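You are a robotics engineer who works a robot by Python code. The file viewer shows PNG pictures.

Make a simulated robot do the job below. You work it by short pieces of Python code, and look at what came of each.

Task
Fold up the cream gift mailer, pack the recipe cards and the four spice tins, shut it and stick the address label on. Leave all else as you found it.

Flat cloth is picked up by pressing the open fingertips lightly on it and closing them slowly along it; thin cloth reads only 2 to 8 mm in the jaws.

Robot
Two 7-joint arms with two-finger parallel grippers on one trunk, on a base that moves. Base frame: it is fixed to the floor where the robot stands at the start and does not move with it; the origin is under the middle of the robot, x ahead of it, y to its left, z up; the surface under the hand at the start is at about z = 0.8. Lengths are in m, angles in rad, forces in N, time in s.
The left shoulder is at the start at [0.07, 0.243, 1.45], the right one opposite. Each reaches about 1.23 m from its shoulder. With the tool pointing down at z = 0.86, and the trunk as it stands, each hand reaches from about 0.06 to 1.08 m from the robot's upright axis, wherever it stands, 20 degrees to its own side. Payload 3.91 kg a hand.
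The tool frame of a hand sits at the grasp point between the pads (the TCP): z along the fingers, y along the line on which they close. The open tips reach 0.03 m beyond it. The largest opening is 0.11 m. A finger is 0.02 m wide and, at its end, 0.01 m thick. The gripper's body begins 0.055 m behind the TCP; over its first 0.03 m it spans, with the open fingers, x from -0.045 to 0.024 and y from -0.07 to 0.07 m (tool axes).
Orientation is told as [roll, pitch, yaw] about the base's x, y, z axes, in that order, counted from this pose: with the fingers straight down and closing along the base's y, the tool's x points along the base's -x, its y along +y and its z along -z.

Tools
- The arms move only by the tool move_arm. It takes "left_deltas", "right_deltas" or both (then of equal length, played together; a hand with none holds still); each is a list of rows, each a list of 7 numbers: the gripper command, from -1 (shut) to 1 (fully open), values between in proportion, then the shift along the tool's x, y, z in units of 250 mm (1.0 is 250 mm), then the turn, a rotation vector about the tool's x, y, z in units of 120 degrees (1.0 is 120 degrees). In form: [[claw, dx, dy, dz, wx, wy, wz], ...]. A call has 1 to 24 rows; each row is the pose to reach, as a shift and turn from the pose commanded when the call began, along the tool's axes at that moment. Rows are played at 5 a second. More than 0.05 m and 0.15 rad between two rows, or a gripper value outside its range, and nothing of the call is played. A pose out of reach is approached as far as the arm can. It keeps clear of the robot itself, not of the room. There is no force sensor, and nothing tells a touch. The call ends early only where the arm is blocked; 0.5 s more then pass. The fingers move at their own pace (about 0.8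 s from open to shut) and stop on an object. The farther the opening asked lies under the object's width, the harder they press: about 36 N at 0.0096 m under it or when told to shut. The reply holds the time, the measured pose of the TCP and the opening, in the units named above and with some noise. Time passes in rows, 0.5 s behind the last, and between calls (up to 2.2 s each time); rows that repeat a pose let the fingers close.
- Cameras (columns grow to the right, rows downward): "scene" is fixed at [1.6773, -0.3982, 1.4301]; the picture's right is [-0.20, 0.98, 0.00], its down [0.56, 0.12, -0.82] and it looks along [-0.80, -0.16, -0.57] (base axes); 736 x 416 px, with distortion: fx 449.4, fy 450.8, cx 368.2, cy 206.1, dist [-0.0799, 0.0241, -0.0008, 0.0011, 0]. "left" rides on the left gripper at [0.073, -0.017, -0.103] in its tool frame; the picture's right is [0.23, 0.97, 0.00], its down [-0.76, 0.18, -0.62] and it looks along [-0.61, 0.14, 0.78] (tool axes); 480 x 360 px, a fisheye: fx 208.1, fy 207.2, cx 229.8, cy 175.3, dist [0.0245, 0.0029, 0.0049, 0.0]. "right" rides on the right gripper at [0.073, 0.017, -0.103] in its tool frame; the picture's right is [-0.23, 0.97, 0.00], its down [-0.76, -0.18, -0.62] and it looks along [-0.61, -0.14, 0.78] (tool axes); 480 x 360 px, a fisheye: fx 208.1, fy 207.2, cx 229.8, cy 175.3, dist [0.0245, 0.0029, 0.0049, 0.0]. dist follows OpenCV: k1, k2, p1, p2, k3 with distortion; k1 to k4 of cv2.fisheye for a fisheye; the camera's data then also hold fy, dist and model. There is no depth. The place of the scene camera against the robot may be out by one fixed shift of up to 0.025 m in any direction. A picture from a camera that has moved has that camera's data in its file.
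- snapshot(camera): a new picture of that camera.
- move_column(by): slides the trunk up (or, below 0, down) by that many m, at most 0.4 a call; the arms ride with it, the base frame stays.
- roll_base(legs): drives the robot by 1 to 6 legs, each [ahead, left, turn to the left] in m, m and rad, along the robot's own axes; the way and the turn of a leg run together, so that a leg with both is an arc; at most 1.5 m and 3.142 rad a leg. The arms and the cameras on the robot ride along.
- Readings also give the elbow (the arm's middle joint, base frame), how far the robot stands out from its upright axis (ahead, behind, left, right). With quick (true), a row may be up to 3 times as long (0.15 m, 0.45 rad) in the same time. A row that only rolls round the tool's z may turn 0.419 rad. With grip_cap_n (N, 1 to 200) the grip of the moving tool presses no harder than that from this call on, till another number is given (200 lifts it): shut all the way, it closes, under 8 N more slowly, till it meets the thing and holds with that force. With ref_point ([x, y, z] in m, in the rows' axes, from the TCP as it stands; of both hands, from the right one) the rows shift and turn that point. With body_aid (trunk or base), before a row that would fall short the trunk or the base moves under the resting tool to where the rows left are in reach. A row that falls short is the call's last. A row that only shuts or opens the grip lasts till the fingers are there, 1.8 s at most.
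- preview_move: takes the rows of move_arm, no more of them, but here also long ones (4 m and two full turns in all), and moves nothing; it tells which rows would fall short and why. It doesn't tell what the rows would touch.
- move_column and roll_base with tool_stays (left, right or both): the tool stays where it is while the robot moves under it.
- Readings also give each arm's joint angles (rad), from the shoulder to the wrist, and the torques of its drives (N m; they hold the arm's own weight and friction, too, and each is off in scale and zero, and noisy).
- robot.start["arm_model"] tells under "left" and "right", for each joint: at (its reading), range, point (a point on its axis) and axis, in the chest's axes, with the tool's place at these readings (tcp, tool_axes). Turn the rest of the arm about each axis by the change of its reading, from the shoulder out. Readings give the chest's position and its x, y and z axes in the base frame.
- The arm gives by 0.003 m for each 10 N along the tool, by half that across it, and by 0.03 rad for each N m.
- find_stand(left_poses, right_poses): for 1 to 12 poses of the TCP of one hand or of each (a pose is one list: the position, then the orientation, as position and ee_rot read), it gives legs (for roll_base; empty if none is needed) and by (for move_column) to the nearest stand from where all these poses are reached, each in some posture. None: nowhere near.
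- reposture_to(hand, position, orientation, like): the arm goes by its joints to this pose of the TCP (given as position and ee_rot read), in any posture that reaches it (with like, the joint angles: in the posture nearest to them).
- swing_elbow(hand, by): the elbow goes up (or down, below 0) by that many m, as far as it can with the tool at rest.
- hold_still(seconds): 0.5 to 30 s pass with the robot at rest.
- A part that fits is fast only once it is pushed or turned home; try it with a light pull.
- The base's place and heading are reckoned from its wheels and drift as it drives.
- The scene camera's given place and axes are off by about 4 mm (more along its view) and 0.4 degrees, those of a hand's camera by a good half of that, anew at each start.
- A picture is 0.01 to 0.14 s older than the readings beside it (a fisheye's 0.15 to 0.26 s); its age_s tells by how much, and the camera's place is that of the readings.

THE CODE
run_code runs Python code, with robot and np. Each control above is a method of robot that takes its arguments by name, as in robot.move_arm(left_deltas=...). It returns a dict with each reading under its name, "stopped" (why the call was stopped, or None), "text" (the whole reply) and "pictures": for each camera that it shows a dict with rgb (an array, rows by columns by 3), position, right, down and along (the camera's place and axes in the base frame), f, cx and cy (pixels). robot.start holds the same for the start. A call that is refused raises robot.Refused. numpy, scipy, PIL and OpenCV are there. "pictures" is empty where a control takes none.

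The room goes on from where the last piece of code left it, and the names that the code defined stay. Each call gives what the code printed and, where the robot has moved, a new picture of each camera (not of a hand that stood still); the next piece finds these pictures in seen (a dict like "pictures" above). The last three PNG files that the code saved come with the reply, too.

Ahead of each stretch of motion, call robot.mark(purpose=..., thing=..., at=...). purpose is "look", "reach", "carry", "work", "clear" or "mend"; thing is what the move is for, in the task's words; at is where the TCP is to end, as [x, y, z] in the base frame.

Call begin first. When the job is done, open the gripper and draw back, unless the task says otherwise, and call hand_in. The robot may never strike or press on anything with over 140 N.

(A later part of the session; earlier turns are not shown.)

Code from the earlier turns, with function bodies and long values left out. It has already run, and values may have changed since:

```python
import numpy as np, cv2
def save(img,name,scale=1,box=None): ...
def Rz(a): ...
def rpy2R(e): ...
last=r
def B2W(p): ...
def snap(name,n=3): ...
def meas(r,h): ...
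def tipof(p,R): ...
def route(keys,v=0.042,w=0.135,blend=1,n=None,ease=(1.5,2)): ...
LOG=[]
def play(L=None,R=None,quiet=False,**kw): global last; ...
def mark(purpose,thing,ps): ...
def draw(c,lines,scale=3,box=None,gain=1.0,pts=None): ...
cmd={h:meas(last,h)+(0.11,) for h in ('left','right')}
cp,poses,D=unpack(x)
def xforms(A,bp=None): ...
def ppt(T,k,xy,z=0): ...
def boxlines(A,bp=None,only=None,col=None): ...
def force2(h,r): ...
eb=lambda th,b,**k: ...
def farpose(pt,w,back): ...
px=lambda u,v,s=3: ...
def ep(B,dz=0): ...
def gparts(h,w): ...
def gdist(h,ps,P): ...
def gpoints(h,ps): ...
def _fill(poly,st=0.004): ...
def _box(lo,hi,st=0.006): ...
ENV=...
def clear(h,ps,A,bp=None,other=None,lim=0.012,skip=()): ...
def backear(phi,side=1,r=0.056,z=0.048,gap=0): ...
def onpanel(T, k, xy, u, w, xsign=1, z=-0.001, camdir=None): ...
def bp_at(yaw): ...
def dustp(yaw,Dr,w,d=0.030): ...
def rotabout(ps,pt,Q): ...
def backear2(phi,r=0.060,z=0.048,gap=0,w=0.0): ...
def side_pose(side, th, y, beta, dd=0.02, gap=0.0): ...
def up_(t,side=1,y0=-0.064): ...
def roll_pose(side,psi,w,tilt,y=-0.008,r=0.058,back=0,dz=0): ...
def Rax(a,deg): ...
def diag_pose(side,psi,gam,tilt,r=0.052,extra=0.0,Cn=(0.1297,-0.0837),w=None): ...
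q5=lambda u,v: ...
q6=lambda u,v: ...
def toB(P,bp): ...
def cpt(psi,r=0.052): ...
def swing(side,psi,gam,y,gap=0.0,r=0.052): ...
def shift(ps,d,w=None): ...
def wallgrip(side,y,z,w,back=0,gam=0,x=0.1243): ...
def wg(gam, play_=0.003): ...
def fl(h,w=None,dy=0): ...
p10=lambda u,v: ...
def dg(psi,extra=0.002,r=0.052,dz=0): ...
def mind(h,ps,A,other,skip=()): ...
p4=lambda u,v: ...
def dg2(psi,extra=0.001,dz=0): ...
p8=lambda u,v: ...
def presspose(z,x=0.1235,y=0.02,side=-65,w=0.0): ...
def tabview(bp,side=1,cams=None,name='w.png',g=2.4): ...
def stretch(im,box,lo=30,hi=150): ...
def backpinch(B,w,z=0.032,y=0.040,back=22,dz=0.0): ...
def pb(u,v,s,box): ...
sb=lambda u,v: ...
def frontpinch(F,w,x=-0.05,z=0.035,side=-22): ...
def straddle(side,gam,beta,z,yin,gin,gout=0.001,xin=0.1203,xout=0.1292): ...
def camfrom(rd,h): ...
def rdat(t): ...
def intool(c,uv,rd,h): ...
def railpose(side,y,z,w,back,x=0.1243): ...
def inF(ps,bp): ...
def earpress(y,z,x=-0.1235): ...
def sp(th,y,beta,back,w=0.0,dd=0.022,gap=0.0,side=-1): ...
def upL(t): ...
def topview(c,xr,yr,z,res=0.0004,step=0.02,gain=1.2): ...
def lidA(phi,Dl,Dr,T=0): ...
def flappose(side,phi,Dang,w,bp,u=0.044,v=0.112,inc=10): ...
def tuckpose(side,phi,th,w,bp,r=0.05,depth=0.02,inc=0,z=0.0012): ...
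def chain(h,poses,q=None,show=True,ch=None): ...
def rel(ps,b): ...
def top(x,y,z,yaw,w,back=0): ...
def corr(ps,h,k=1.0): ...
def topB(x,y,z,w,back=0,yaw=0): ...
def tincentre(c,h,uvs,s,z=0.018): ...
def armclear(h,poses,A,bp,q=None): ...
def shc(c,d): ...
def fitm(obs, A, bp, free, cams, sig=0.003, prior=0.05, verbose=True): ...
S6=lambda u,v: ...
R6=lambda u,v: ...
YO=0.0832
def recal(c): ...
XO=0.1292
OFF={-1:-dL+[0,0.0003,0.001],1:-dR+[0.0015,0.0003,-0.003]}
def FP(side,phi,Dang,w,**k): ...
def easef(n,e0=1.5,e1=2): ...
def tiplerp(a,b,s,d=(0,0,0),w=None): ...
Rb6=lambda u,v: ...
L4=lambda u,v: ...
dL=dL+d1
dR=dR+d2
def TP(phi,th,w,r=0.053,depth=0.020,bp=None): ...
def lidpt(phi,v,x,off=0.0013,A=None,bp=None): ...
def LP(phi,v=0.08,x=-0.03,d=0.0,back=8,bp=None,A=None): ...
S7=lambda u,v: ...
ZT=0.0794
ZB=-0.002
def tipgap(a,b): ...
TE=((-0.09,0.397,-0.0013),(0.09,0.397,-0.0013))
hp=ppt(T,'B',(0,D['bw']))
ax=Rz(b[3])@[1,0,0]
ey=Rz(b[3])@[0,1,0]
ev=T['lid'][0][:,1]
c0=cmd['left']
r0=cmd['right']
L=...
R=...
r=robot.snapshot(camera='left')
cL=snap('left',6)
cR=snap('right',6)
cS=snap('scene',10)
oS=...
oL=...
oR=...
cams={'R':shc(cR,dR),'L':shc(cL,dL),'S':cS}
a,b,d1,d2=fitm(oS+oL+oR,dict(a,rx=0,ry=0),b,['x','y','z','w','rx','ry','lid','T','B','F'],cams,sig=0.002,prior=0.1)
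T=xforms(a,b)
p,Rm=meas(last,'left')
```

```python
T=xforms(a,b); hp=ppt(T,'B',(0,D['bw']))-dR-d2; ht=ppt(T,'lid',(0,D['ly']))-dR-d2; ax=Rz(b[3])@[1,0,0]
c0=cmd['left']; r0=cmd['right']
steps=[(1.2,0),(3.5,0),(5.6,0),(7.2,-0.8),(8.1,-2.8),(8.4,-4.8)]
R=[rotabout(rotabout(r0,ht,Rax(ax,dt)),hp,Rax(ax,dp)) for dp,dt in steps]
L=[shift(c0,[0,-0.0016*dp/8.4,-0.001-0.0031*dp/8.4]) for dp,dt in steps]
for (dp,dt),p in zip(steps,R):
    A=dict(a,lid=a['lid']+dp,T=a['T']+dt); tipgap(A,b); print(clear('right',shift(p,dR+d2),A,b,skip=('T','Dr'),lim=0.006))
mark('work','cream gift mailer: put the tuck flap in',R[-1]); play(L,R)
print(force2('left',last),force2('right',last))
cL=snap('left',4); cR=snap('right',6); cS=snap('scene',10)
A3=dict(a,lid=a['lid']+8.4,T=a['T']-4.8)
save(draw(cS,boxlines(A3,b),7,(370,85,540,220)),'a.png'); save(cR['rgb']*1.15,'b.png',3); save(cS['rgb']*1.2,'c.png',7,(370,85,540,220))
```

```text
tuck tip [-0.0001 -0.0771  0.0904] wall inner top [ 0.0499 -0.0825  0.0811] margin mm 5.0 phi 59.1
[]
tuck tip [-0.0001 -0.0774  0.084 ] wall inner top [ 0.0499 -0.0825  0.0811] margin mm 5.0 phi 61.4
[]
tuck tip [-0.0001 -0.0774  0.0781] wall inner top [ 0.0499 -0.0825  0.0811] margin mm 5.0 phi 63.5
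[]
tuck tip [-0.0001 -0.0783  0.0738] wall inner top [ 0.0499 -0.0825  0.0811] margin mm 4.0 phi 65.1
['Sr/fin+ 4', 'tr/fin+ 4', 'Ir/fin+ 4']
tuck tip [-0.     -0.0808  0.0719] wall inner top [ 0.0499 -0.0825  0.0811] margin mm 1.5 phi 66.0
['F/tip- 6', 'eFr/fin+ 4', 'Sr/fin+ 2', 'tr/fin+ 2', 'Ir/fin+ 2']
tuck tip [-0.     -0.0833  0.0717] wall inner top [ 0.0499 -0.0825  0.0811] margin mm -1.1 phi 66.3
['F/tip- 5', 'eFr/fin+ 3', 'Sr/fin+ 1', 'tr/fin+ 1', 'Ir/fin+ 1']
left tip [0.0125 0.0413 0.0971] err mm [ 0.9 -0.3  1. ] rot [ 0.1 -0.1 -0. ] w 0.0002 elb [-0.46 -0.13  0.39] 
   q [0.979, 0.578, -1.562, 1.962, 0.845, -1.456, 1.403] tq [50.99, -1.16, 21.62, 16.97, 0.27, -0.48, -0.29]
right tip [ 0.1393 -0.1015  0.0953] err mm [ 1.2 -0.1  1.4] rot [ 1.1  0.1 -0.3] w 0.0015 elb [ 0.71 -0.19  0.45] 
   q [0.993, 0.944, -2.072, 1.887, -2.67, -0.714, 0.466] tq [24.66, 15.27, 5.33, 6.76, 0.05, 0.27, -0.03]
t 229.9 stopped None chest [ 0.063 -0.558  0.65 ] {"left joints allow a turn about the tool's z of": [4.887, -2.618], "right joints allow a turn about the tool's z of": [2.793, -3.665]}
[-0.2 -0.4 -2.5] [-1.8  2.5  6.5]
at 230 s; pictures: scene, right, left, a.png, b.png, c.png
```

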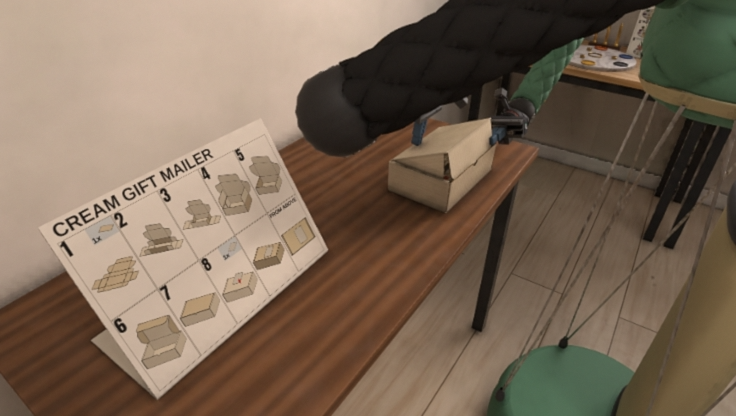

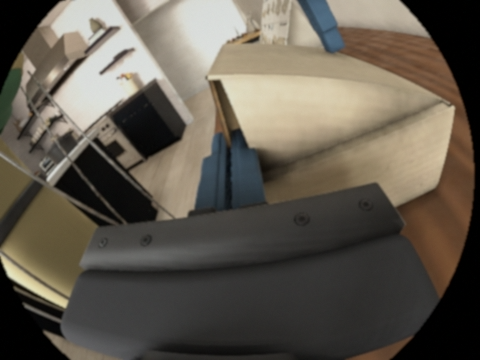

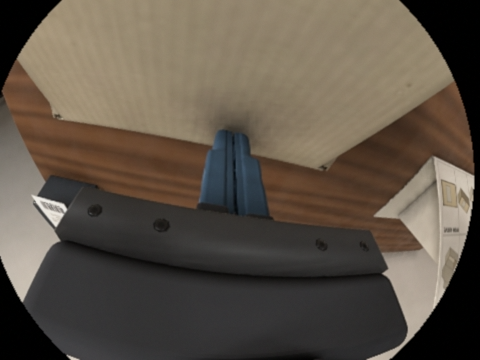

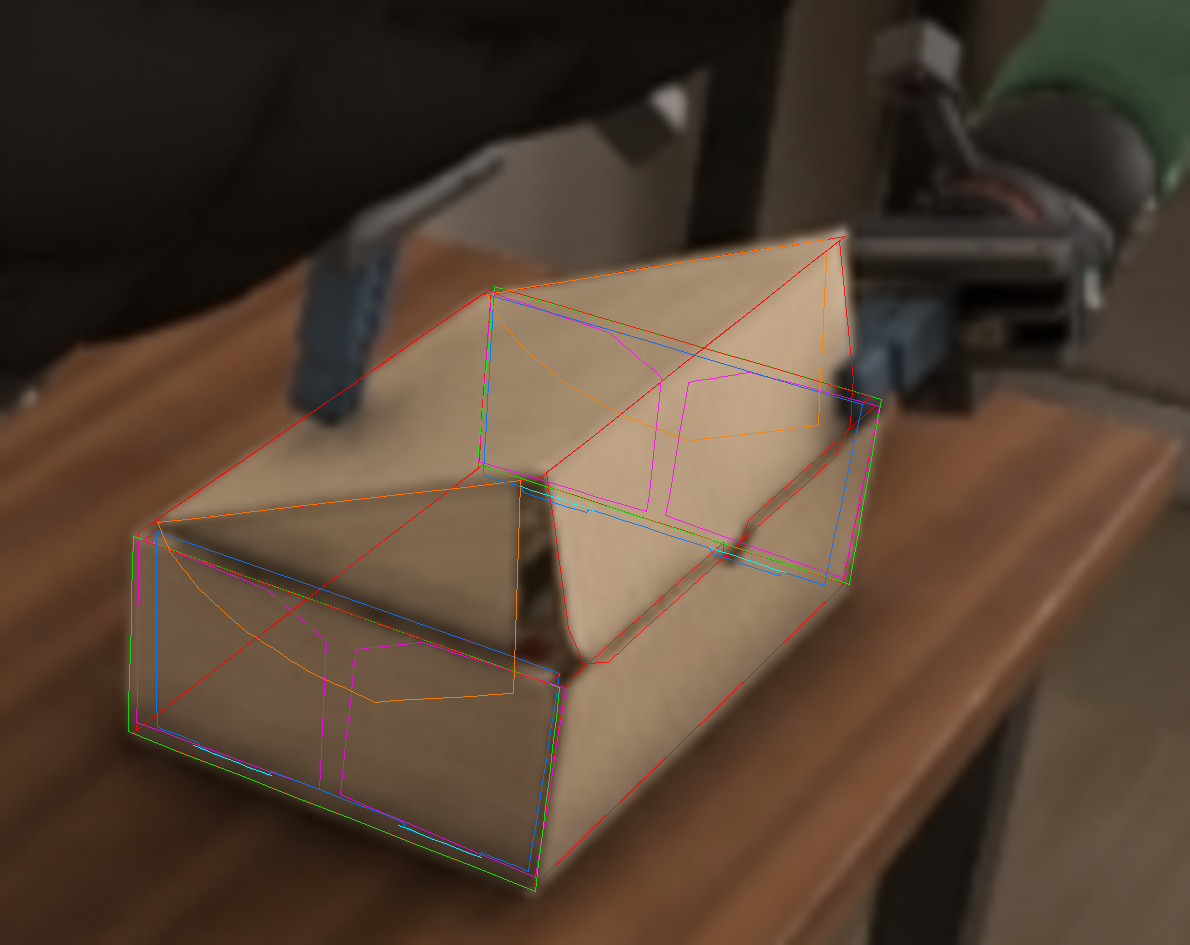

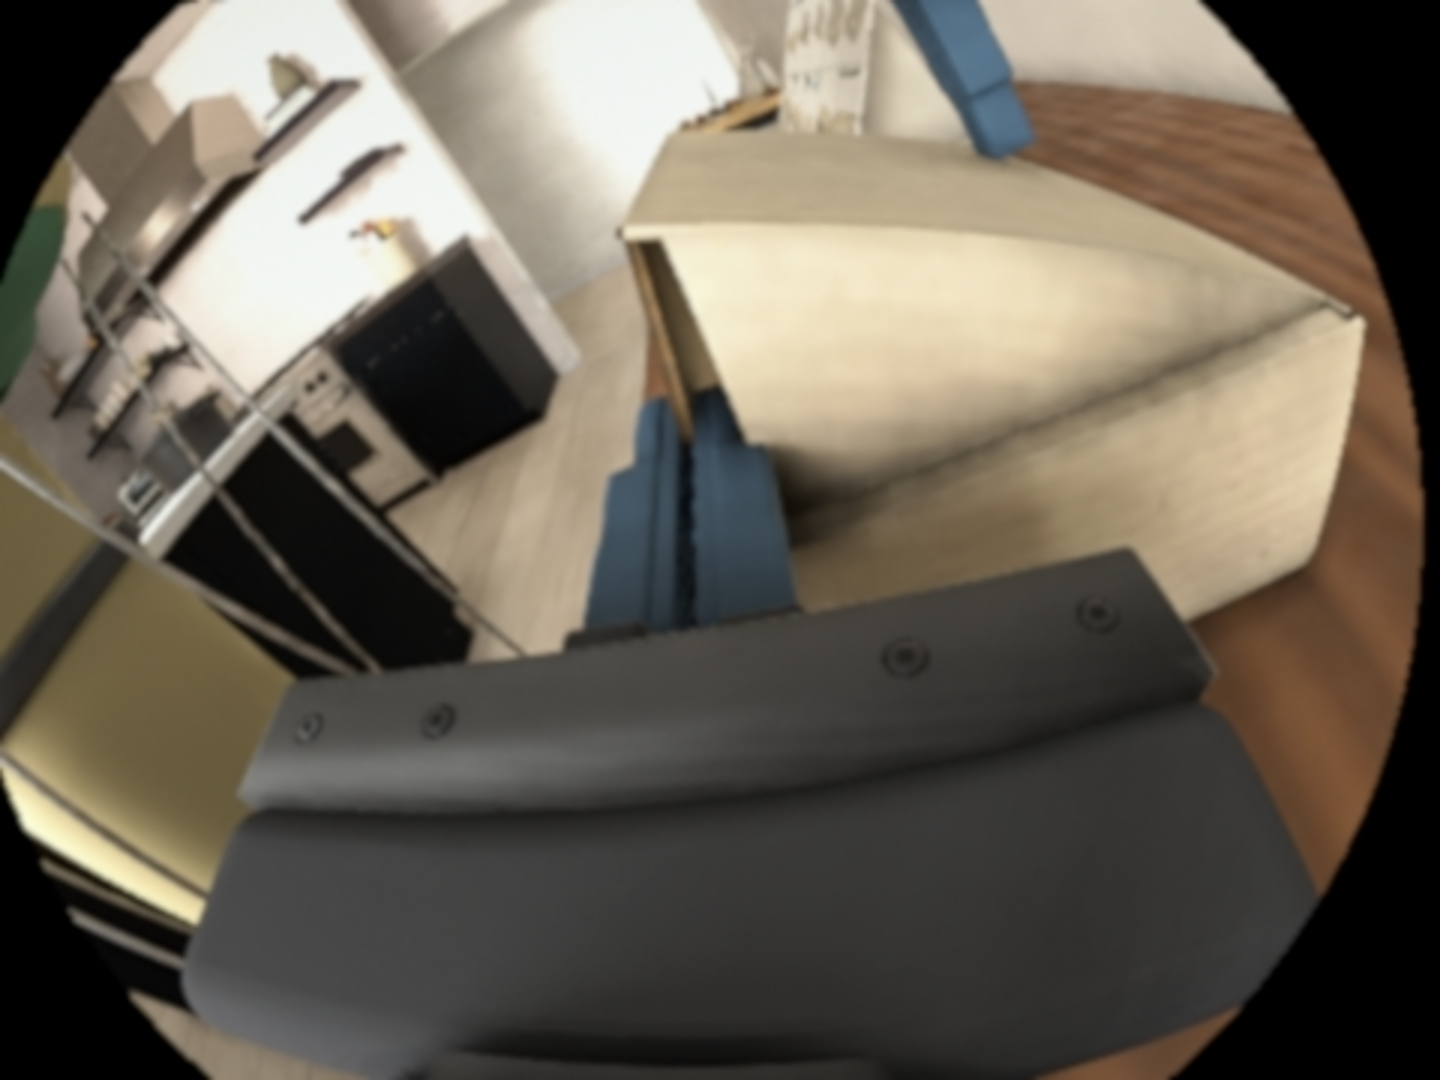

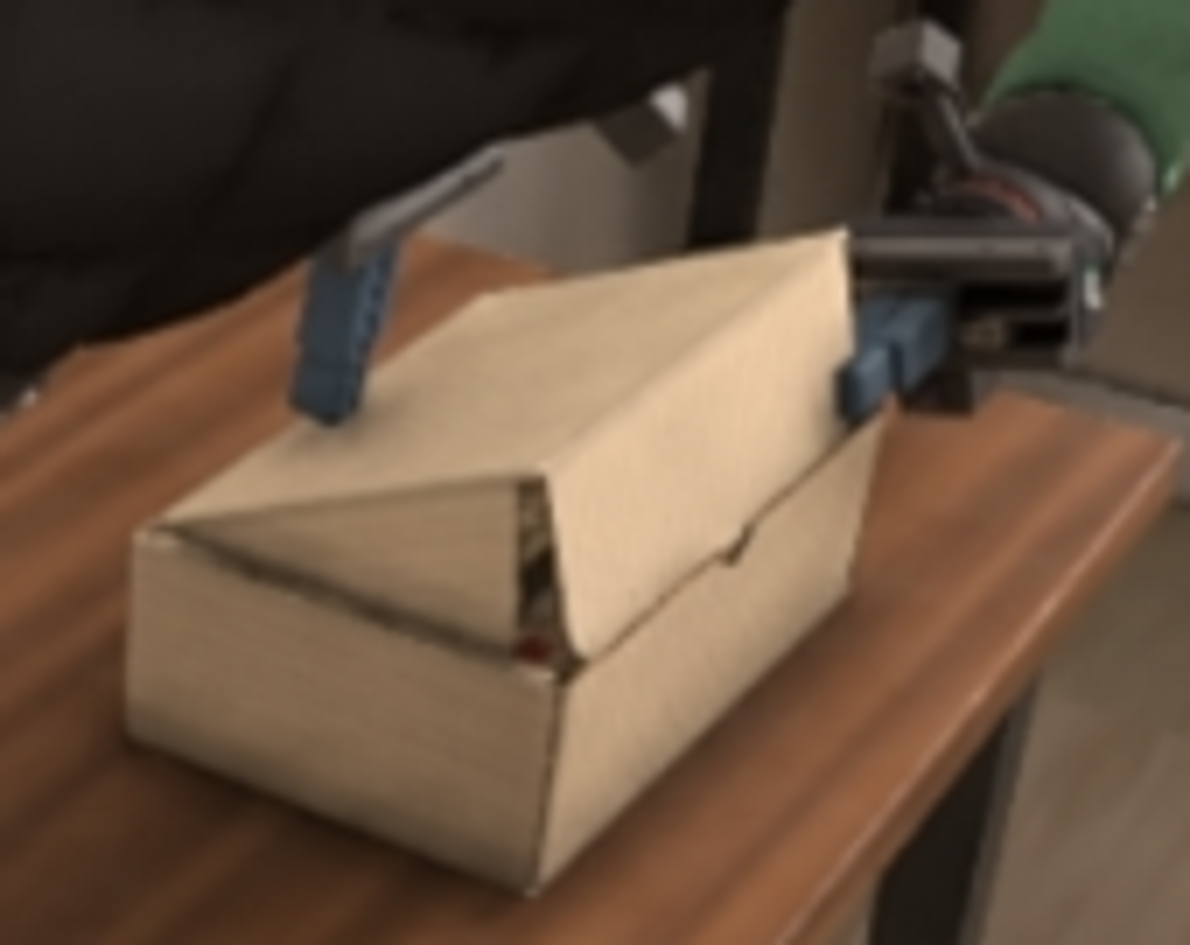

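```python
BP=b.copy() if hasattr(b,'copy') else b; As=dict(A3)
print(BP,As); print(D); print(OFF); print(dL,d1,dR,d2)
print({h:(tipof(cmd[h][0],cmd[h][1]).round(4),cmd[h][2]) for h in cmd})
for h in cmd: print(h,cmd[h][1].round(3))
print(last.keys())
cS=snap('scene'); cL=snap('left'); cR=snap('right')
print(cS.keys())
save(cS['rgb'] if 'rgb' in cS else cS['img'],'s.png',7,(370,85,540,220))
save(cL['rgb'],'l.png',2); save(cR['rgb'],'r.png',2)
```

```text
[ 0.0452 -0.028   0.002   0.0091] {'F': 88.02416118775275, 'eFr': 90, 'eFl': 90, 'eBl': 90, 'B': 88.89628582633851, 'eBr': 90, 'Dr': 88, 'ry': -0.03955490061944718, 'rx': -0.21496849344960026, 'lid': 67.39451582524029, 'Sr': 90, 'tr': 90, 'Ir': 90, 'Dl': 88, 'Sl': 90, 'tl': 90, 'Il': 90, 'T': 99.02247663970955}
{'fx': np.float64(0.12790584016644915), 'fy': np.float64(0.08127084100542403), 'wx': np.float64(0.1251342551117309), 'fw': np.float64(0.1620708522792291), 'bw': np.float64(0.16188013862983902), 'ex': np.float64(0.2023622820665907), 'so': np.float64(0.2079549268674815), 'st': np.float64(0.2159549268674815), 'si': np.float64(0.2952853869654492), 'sy': np.float64(0.08375999770862051), 'iy0': np.float64(0.07856057511453547), 'iy1': np.float64(0.07622680269560667), 'lx': np.float64(0.11709667342691313), 'ly': np.float64(0.32117124972089806), 'ty': np.float64(0.3972161497428515), 'tx': np.float64(0.11233805419715102), 'dx': np.float64(0.18888011416183223), 'slx': np.float64(0.12155593724884223), 'sl0': 0.026, 'sl1': 0.059}
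{-1: array([-0.0049,  0.0006, -0.0004]), 1: array([-0.0001,  0.0016, -0.0033])}
[ 0.0049 -0.0001  0.0014] [-0.0001  0.0029 -0.0022] [ 0.0009 -0.0031  0.0012] [-0.0001  0.001   0.0017]
{'left': (array([0.0115, 0.0415, 0.0961]), 0.0), 'right': (array([ 0.138 , -0.1015,  0.0938]), 0.0)}
left [[ 0.021 -1.    -0.015]
 [-0.99  -0.023  0.137]
 [-0.138  0.012 -0.99 ]]
right [[-0.021 -0.016 -1.   ]
 [ 0.272  0.962 -0.021]
 [ 0.962 -0.272 -0.016]]
dict_keys(['stopped', 'text', 'clock', 'left_position', 'left_ee_rot', 'left_grip_width', 'left_joint angles', 'left_joint torques', 'left_elbow', 'right_position', 'right_ee_rot', 'right_grip_width', 'right_joint angles', 'right_joint torques', 'right_elbow', "left joints allow a turn about the tool's z of", "right joints allow a turn about the tool's z of", 'trunk travel left (down, up)', 'robot x, y, heading', 'stands out', 'chest position', 'chest axes', 'pictures'])
dict_keys(['position', 'right', 'down', 'along', 'f', 'cx', 'cy', 'fy', 'dist', 'model', 'age_s', 'rgb', 'raw', 'name'])
at 230 s; pictures: s.png, l.png, r.png
```

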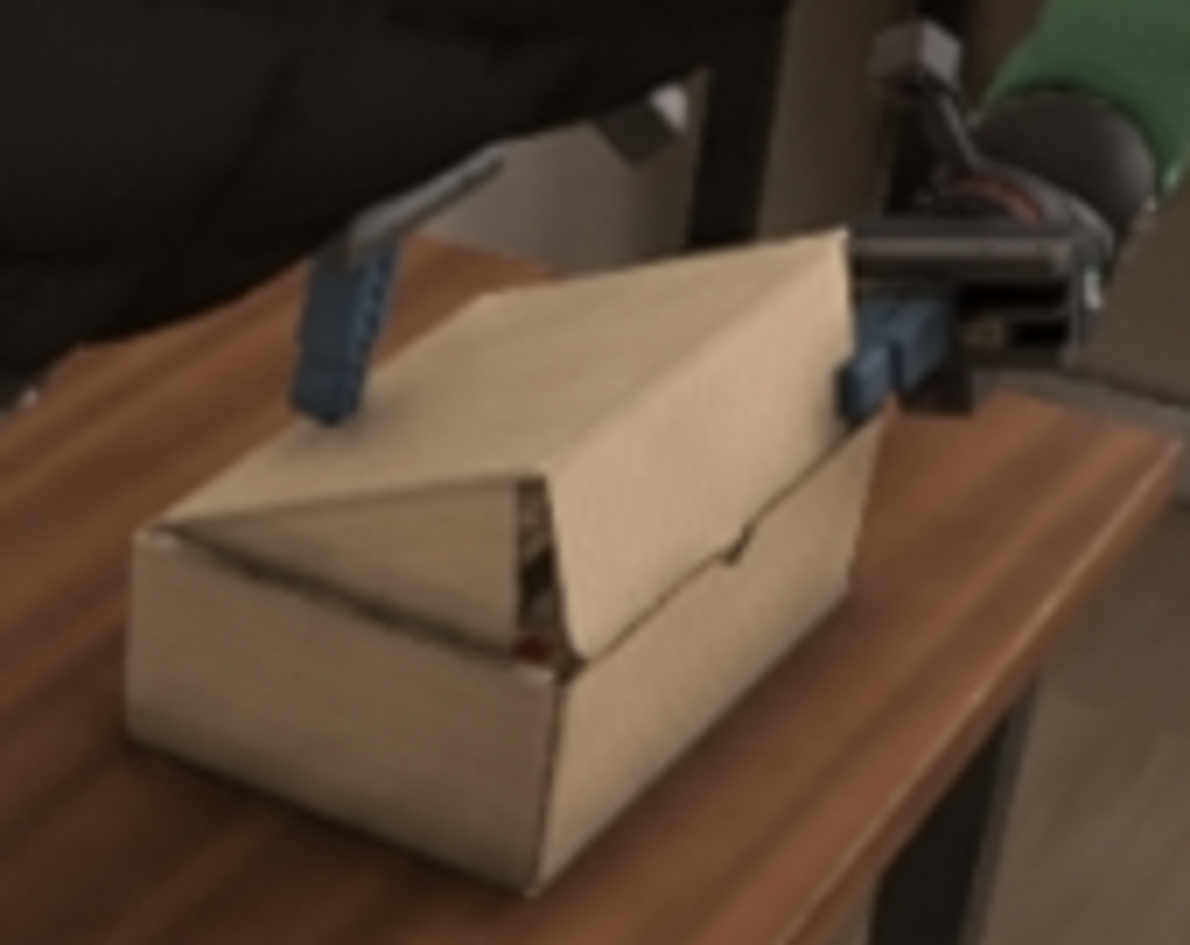

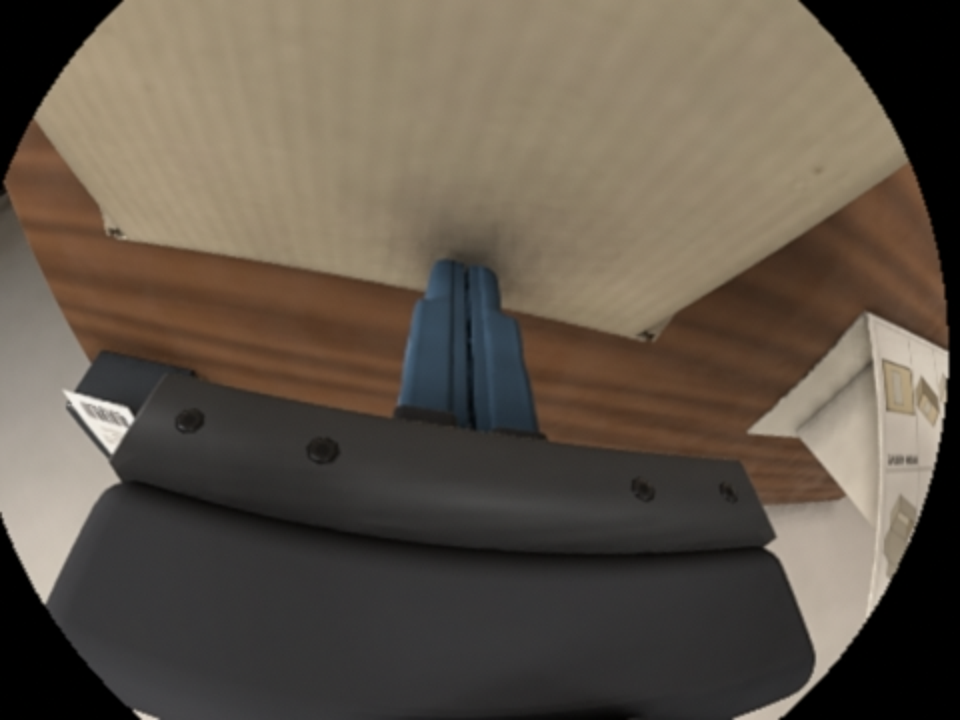

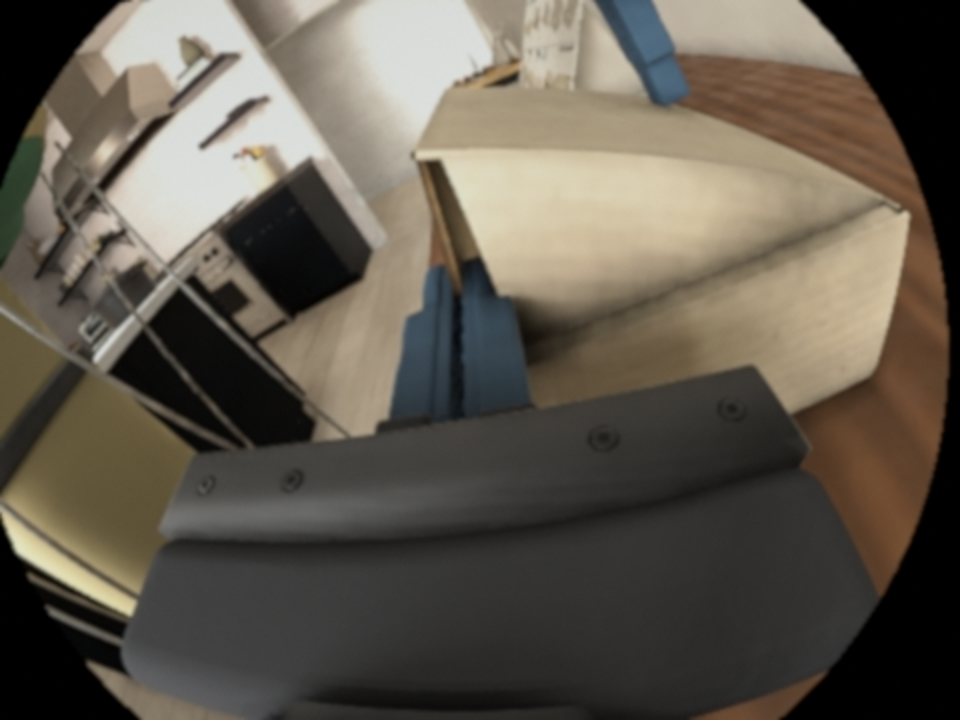

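```python
phi0=As['lid']+As['B']-90; print(phi0)
OFF[-1]=-(dL+d1); print(OFF[-1])
p=LP(phi0,0.024,-0.028); print(tipof(p[0],p[1]).round(4), tipof(*meas(last,'left')).round(4))
print(force2('left',last),force2('right',last))
for v in (0.10,0.11,0.12):
  for ph in (phi0,78,90):
    p=LP(ph,v,-0.01); print(v,round(ph),tipof(p[0],p[1]).round(4))
p=LP(phi0,0.11,-0.01)
print(clear('left',p,As,BP,cmd['right'],0.05))
print(clear('right',cmd['right'],As,BP,p,0.02))
chain('left',[p,LP(90,0.11,-0.01)])
print(last['right_grip_width'], last['left_elbow'], B2W(np.array(last['left_elbow'])), B2W(np.array(last['right_elbow'])))
print(ENV.keys())
save(cS['rgb'],'s.png',2)
```

```text
66.29080165157882
[-0.0048 -0.0028  0.0009]
[0.0117 0.0405 0.0954] [0.0125 0.0413 0.0971]
[-0.2 -0.4 -2.5] [-1.8  2.5  6.5]
0.1 66 [ 0.0303 -0.0288  0.1263]
0.1 78 [ 0.0304 -0.0354  0.107 ]
0.1 90 [ 0.0305 -0.0379  0.0862]
0.11 66 [ 0.0304 -0.0379  0.1303]
0.11 78 [ 0.0305 -0.0451  0.1091]
0.11 90 [ 0.0305 -0.0479  0.0862]
0.12 66 [ 0.0305 -0.0471  0.1344]
0.12 78 [ 0.0306 -0.0549  0.1112]
0.12 90 [ 0.0306 -0.0579  0.0863]
['lid/tip- 1', 'T/tip- 40']
['F/tip- 3', 'T/tip- -1', 'eFr/fin+ 0', 'Sr/fin+ -2', 'tr/fin+ -2', 'Ir/tip+ -0', 'Dr/tip+ -0']
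left [ 0.96  0.57 -1.58  2.11  0.82 -1.54  1.51] e 0.0 elb [-0.46 -0.13  0.38] wr [ 0.03 -0.07  0.35]
left [ 0.92  0.57 -1.61  2.07  0.76 -1.49  1.51] e 0.0 elb [-0.46 -0.15  0.36] wr [ 0.03 -0.08  0.3 ]
0.0015 [1.1183, -0.5442, 1.1901] [-0.4643 -0.1309  0.3874] [ 0.707 -0.189  0.449]
dict_keys(['disp', 'board', 'wall'])
at 230 s; pictures: s.png
```

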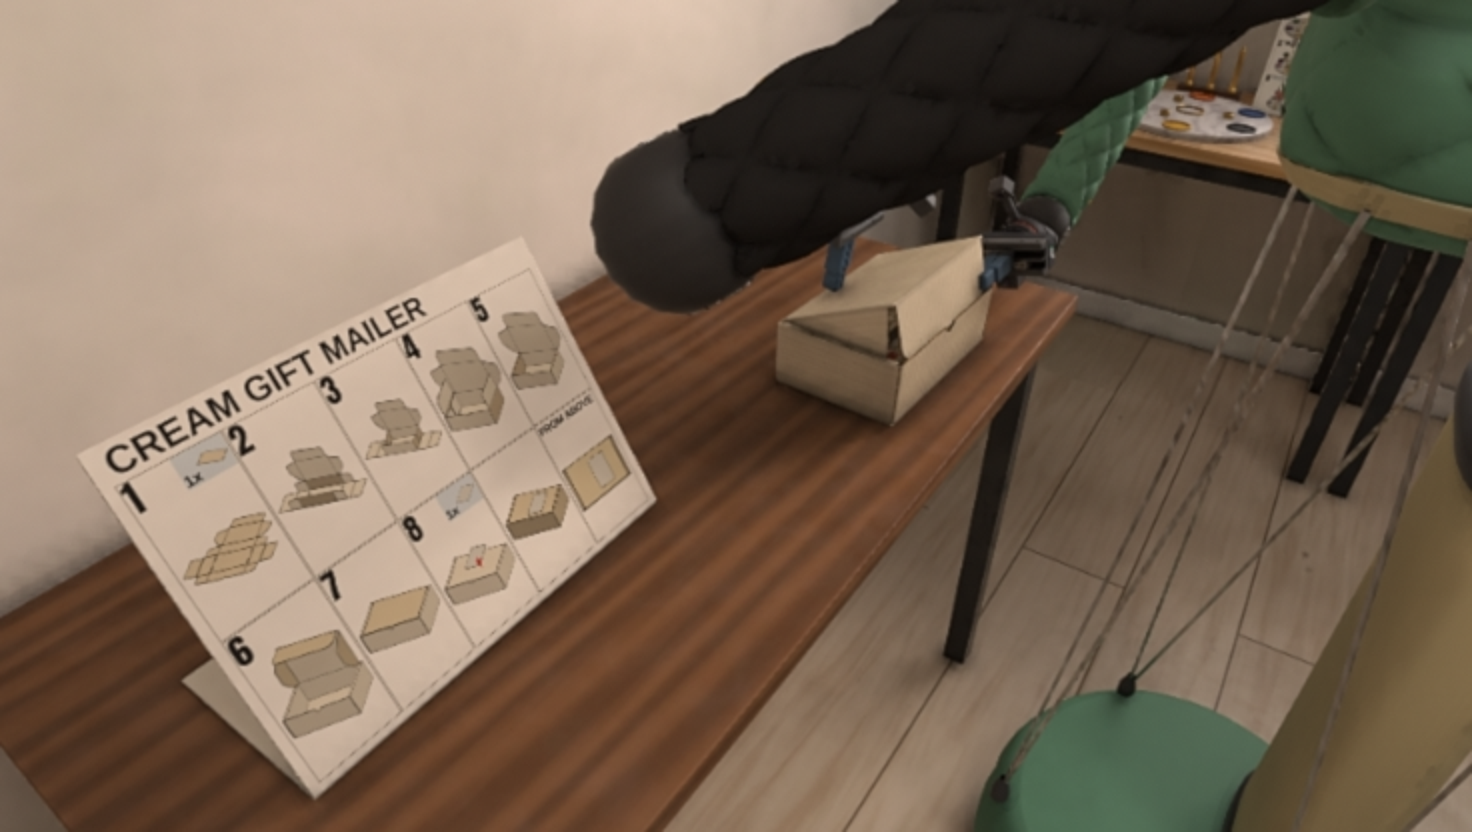

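```python
L0=cmd['left']; R0=cmd['right']
Lb=LP(phi0,0.11,-0.01,d=0.001)
k1=LP(phi0,0.040,-0.025,d=-0.011); k2=LP(phi0,0.105,-0.011,d=-0.011)
Lr=route([L0,k1,k2,Lb],v=0.025)
print(len(Lr)); 
for p in Lr: print(tipof(p[0],p[1]).round(4), clear('left',p,As,BP,R0,0.02))
mark('reach','lid of the cream gift mailer',Lb)
r=play(L=Lr)
print(force2('left',last),force2('right',last),tipof(*meas(last,'left')).round(4),tipof(*meas(last,'right')).round(4))
cS=snap('scene'); save(cS['rgb'],'s.png',7,(370,85,540,220))
```

```text
6
[0.0128 0.0371 0.102 ] ['lid/tip- 6']
[0.0168 0.0221 0.1151] ['lid/tip- 11']
[0.0217 0.0024 0.1244] ['lid/tip- 12']
[ 0.0266 -0.0177  0.133 ] ['lid/tip- 12']
[ 0.0297 -0.0337  0.1324] ['lid/tip- 5']
[ 0.0304 -0.0383  0.1294] ['lid/tip- 0']
Traceback (most recent call last):
  File "code182", line 8, in <module>
    r=play(L=Lr)
ValueError: setting an array element with a sequence. The requested array has an inhomogeneous shape after 1 dimensions. The detected shape was (3,) + inhomogeneous part.
at 231 s; pictures: scene, left
```

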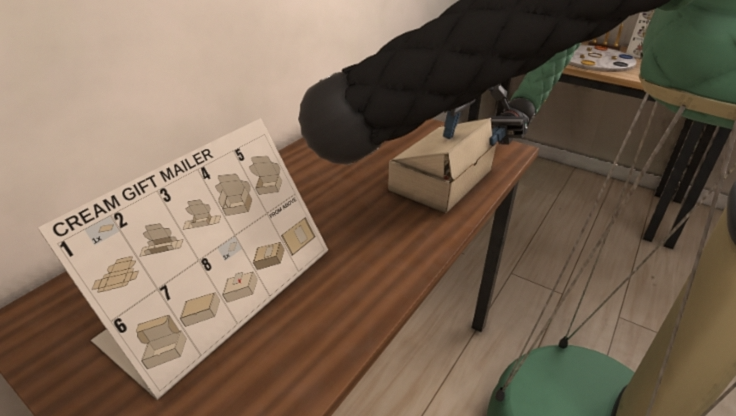

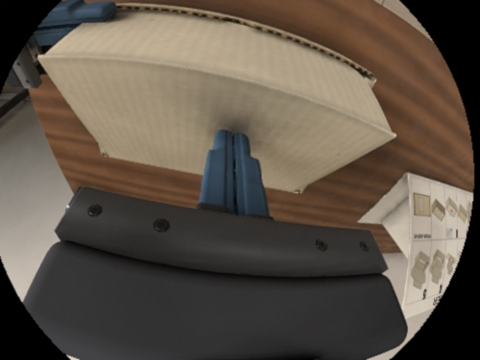

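```python
import types,dis
def gnames(co):
    s=set(i.argval for i in dis.get_instructions(co) if i.opname=='LOAD_GLOBAL')
    for c in co.co_consts:
        if isinstance(c,types.CodeType): s|=gnames(c)
    return s
used={}
for n,f in list(globals().items()):
    if isinstance(f,types.FunctionType) and f.__globals__ is globals():
        for g in gnames(f.__code__):
            if g in globals() and not callable(globals()[g]) and not isinstance(globals()[g],types.ModuleType): used.setdefault(g,[]).append(n)
print(used)
dis.dis(meas)
```

```text
{'robot': ['avgsnap', 'snap', 'preview', 'play', 'mark'], 'Yb': ['tobox', 'frombox'], 'Xb': ['tobox', 'frombox'], 'O': ['tobox', 'frombox'], 'AM': ['fk_chest', 'ik'], 'R0': ['rpy2R', 'R2rpy'], 'NS': ['flat_samples'], 'D0': ['unpack'], 'keys': ['unpack'], 'OW': ['W2B', 'B2W'], 'RW': ['W2B', 'B2W', 'camW', 'meas', 'force', 'force2', 'chain', 'armclear'], 'SCW': ['camW'], 'CP': ['camW'], 'RN': ['ori'], 'TIP': ['tipof', 'pose', 'finger_lines', 'force', 'fw', 'padpose', 'gfeat', 'farpose', 'sp', 'side_pose', 'roll_pose', 'diag_pose', 'swing', 'straddle'], 'cmd': ['preview', 'report', 'play', 'chain', 'corr'], 'LOG': ['play', 'rdat'], 'views': ['vc'], 'nk': ['vc'], 'D': ['fitflat', 'panels', 'boxlines', 'ear_pose', 'panel_of', 'measure_art', 'earpinch', 'backear', 'sp', 'backear2', 'side_pose', 'roll_pose', 'diag_pose', 'cpt', 'backpinch', 'frontpinch', 'flappose', 'tuckpose', 'lidpt', 'tipgap'], 'BP': ['inB', 'xforms', 'Bp', 'mind', 'backpinch', 'frontpinch', 'FP', 'TP', 'lidpt', 'LP'], 'PN': ['xforms', 'boxlines', 'clear', 'mind'], 'wt': ['force2'], 'GM': ['force2'], 'ENV': ['clear', 'armclear'], 'PF': ['clear', 'mind', 'armclear'], 'PIV': ['bp_at'], 'A1': ['dustp'], 'ua': ['dustp'], 'u35': ['dustp'], 'last': ['fl', 'camfrom', 'chain',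 'corr', 'tincentre', 'armclear'], 'ux': ['dg2'], 'uy': ['dg2'], 'cL': ['camfrom'], 'cR': ['camfrom'], 'BL': ['earpress'], 'As': ['lidA'], 'yawB': ['topB'], 'OFF': ['FP', 'TP', 'LP']}
 22           RESUME                   0
              LOAD_GLOBAL              1 (B2W + NULL)
              LOAD_FAST_LOAD_FAST      1 (r, h)
              LOAD_CONST               1 ('_position')
              BINARY_OP                0 (+)
              BINARY_SUBSCR
              CALL                     1
              LOAD_GLOBAL              2 (RW)
              LOAD_ATTR                4 (T)
              LOAD_GLOBAL              7 (rpy2R + NULL)
              LOAD_FAST_LOAD_FAST      1 (r, h)
              LOAD_CONST               2 ('_ee_rot')
              BINARY_OP                0 (+)
              BINARY_SUBSCR
              CALL                     1
              BINARY_OP                4 (@)
              BUILD_TUPLE              2
              RETURN_VALUE
at 231 s; pictures: none, as the robot has not moved
```

```python
R0=np.diag([-1.,1.,-1.])
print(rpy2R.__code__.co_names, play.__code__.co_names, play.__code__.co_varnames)
print(last['clock'], len(LOG), type(LOG[-1]))
rr=robot.snapshot(camera='scene'); print([k for k in rr.keys()])
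for h in cmd:
    m=meas(last,h); print(h,tipof(*m).round(4),tipof(cmd[h][0],cmd[h][1]).round(4),np.abs(m[1]-cmd[h][1]).max().round(4),cmd[h][2])
print(last['stopped'],force2('left',last),force2('right',last))
cS=snap('scene'); cL=snap('left'); cR=snap('right')
save(cS['rgb'],'s.png',7,(370,85,540,220)); save(cL['rgb'],'l.png',2); save(cR['rgb'],'r.png',2)
```

```text
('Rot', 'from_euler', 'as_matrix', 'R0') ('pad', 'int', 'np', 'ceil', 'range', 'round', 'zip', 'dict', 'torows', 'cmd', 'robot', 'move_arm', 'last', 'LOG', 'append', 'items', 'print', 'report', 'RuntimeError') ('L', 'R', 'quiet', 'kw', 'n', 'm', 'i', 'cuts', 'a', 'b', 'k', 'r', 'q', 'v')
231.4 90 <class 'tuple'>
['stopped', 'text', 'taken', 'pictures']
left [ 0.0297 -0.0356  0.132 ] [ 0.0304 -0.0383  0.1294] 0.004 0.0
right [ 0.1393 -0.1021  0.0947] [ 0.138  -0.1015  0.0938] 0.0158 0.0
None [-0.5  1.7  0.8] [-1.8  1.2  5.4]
at 231 s; pictures: s.png, l.png, r.png
```

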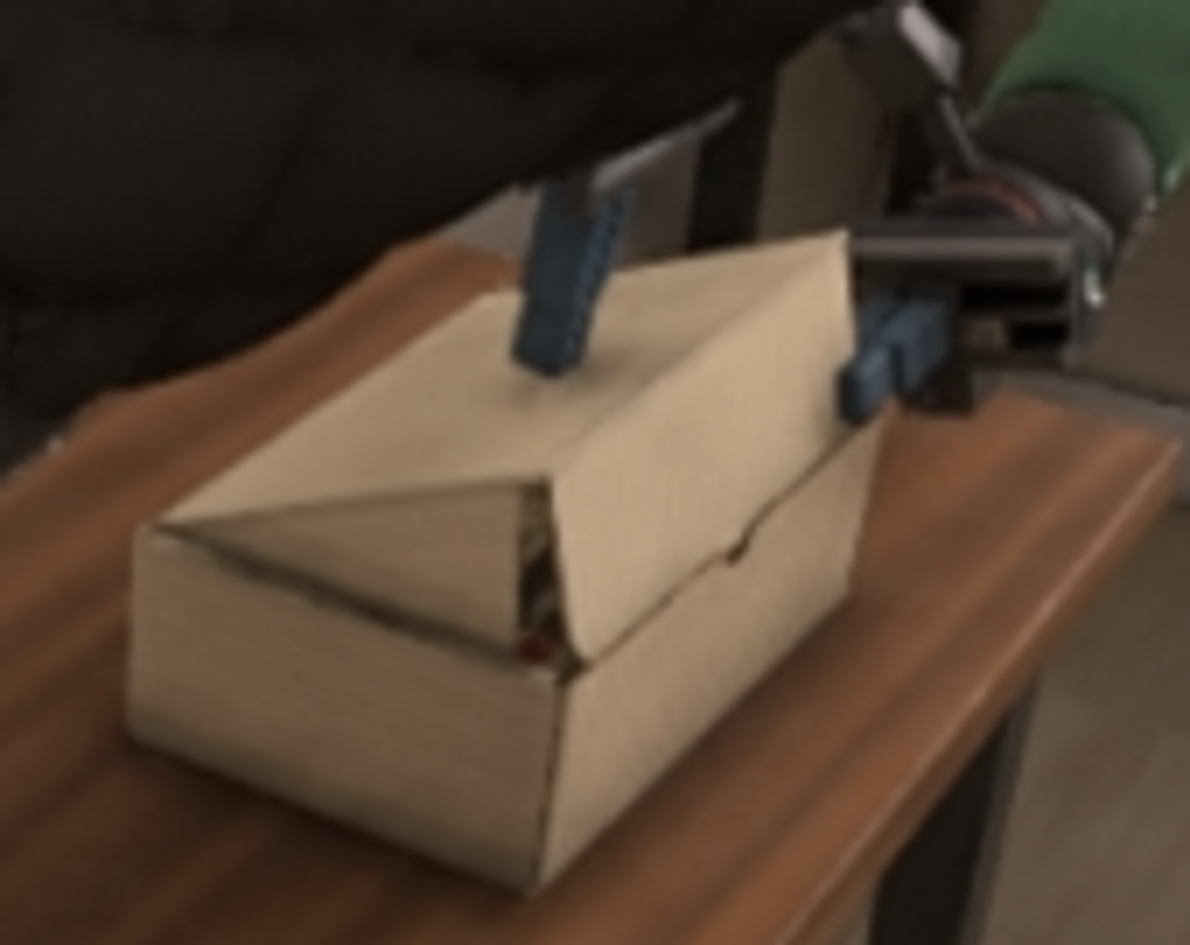

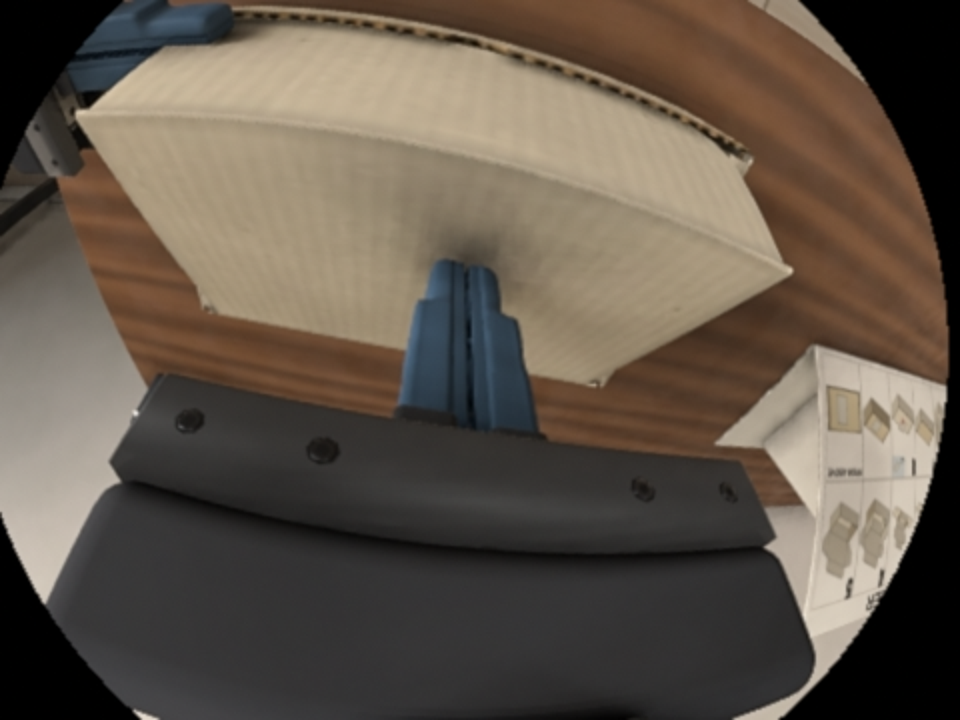

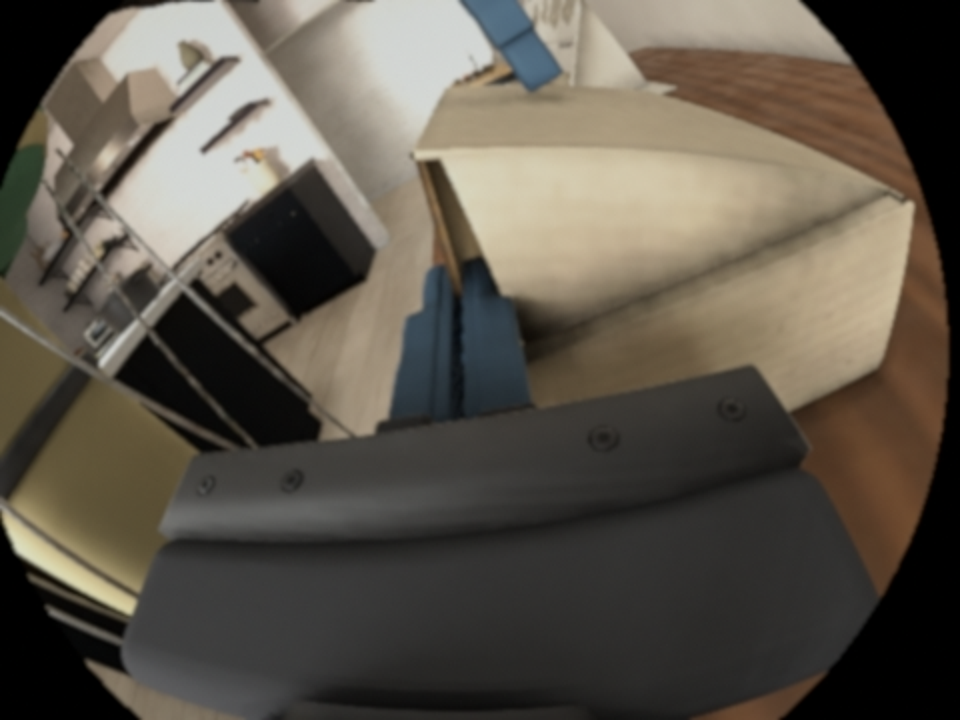

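```python
Ra=cmd['right']; yax=Ra[1][:,1]
Lc=LP(phi0,0.112,-0.01,d=0.004)
Ro=shift(Ra,-0.002*yax,w=0.006)
Rw=shift(Ro,(0.040,0,0.003))
mark('clear','tuck of the cream gift mailer',Rw)
r=play(L=[Lc,Lc,Lc,Lc,Lc,Lc],R=[Ra,Ro,Ro,shift(Ro,(0.008,0,0.001)),shift(Ro,(0.024,0,0.002)),Rw])
print(force2('left',last),force2('right',last),tipof(*meas(last,'left')).round(4),tipof(*meas(last,'right')).round(4),last['right_grip_width'])
cS=snap('scene'); cL=snap('left'); cR=snap('right')
save(cS['rgb'],'s.png',7,(370,85,540,220)); save(cL['rgb'],'l.png',2); save(cR['rgb'],'r.png',2)
```

```text
left tip [ 0.0309 -0.0411  0.1296] err mm [0.2 0.4 2.1] rot [-0.2 -0.3 -0.1] w 0.0002 elb [-0.47 -0.14  0.38] 
   q [0.955, 0.588, -1.574, 2.14, 0.806, -1.543, 1.524] tq [45.08, 0.72, 19.09, 17.32, 0.42, -0.61, -0.28]
right tip [ 0.1792 -0.1047  0.0991] err mm [ 1.2 -1.3  1.7] rot [0.4 0.1 0.1] w 0.0058 elb [ 0.73 -0.2   0.47] 
   q [1.026, 1.0, -2.112, 1.89, -2.709, -0.768, 0.508] tq [29.04, 14.52, 8.43, 8.96, 0.23, -0.8, -0.01]
t 233.2 stopped None chest [ 0.065 -0.557  0.648] {"left joints allow a turn about the tool's z of": [5.061, -2.618], "right joints allow a turn about the tool's z of": [2.793, -3.491]}
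[ 1.2  0.1 -0.2] [ 0.1  0.1 -0.1] [ 0.0309 -0.0411  0.1296] [ 0.1792 -0.1047  0.0991] 0.0058
at 233 s; pictures: scene, right, left, s.png, l.png, r.png
```

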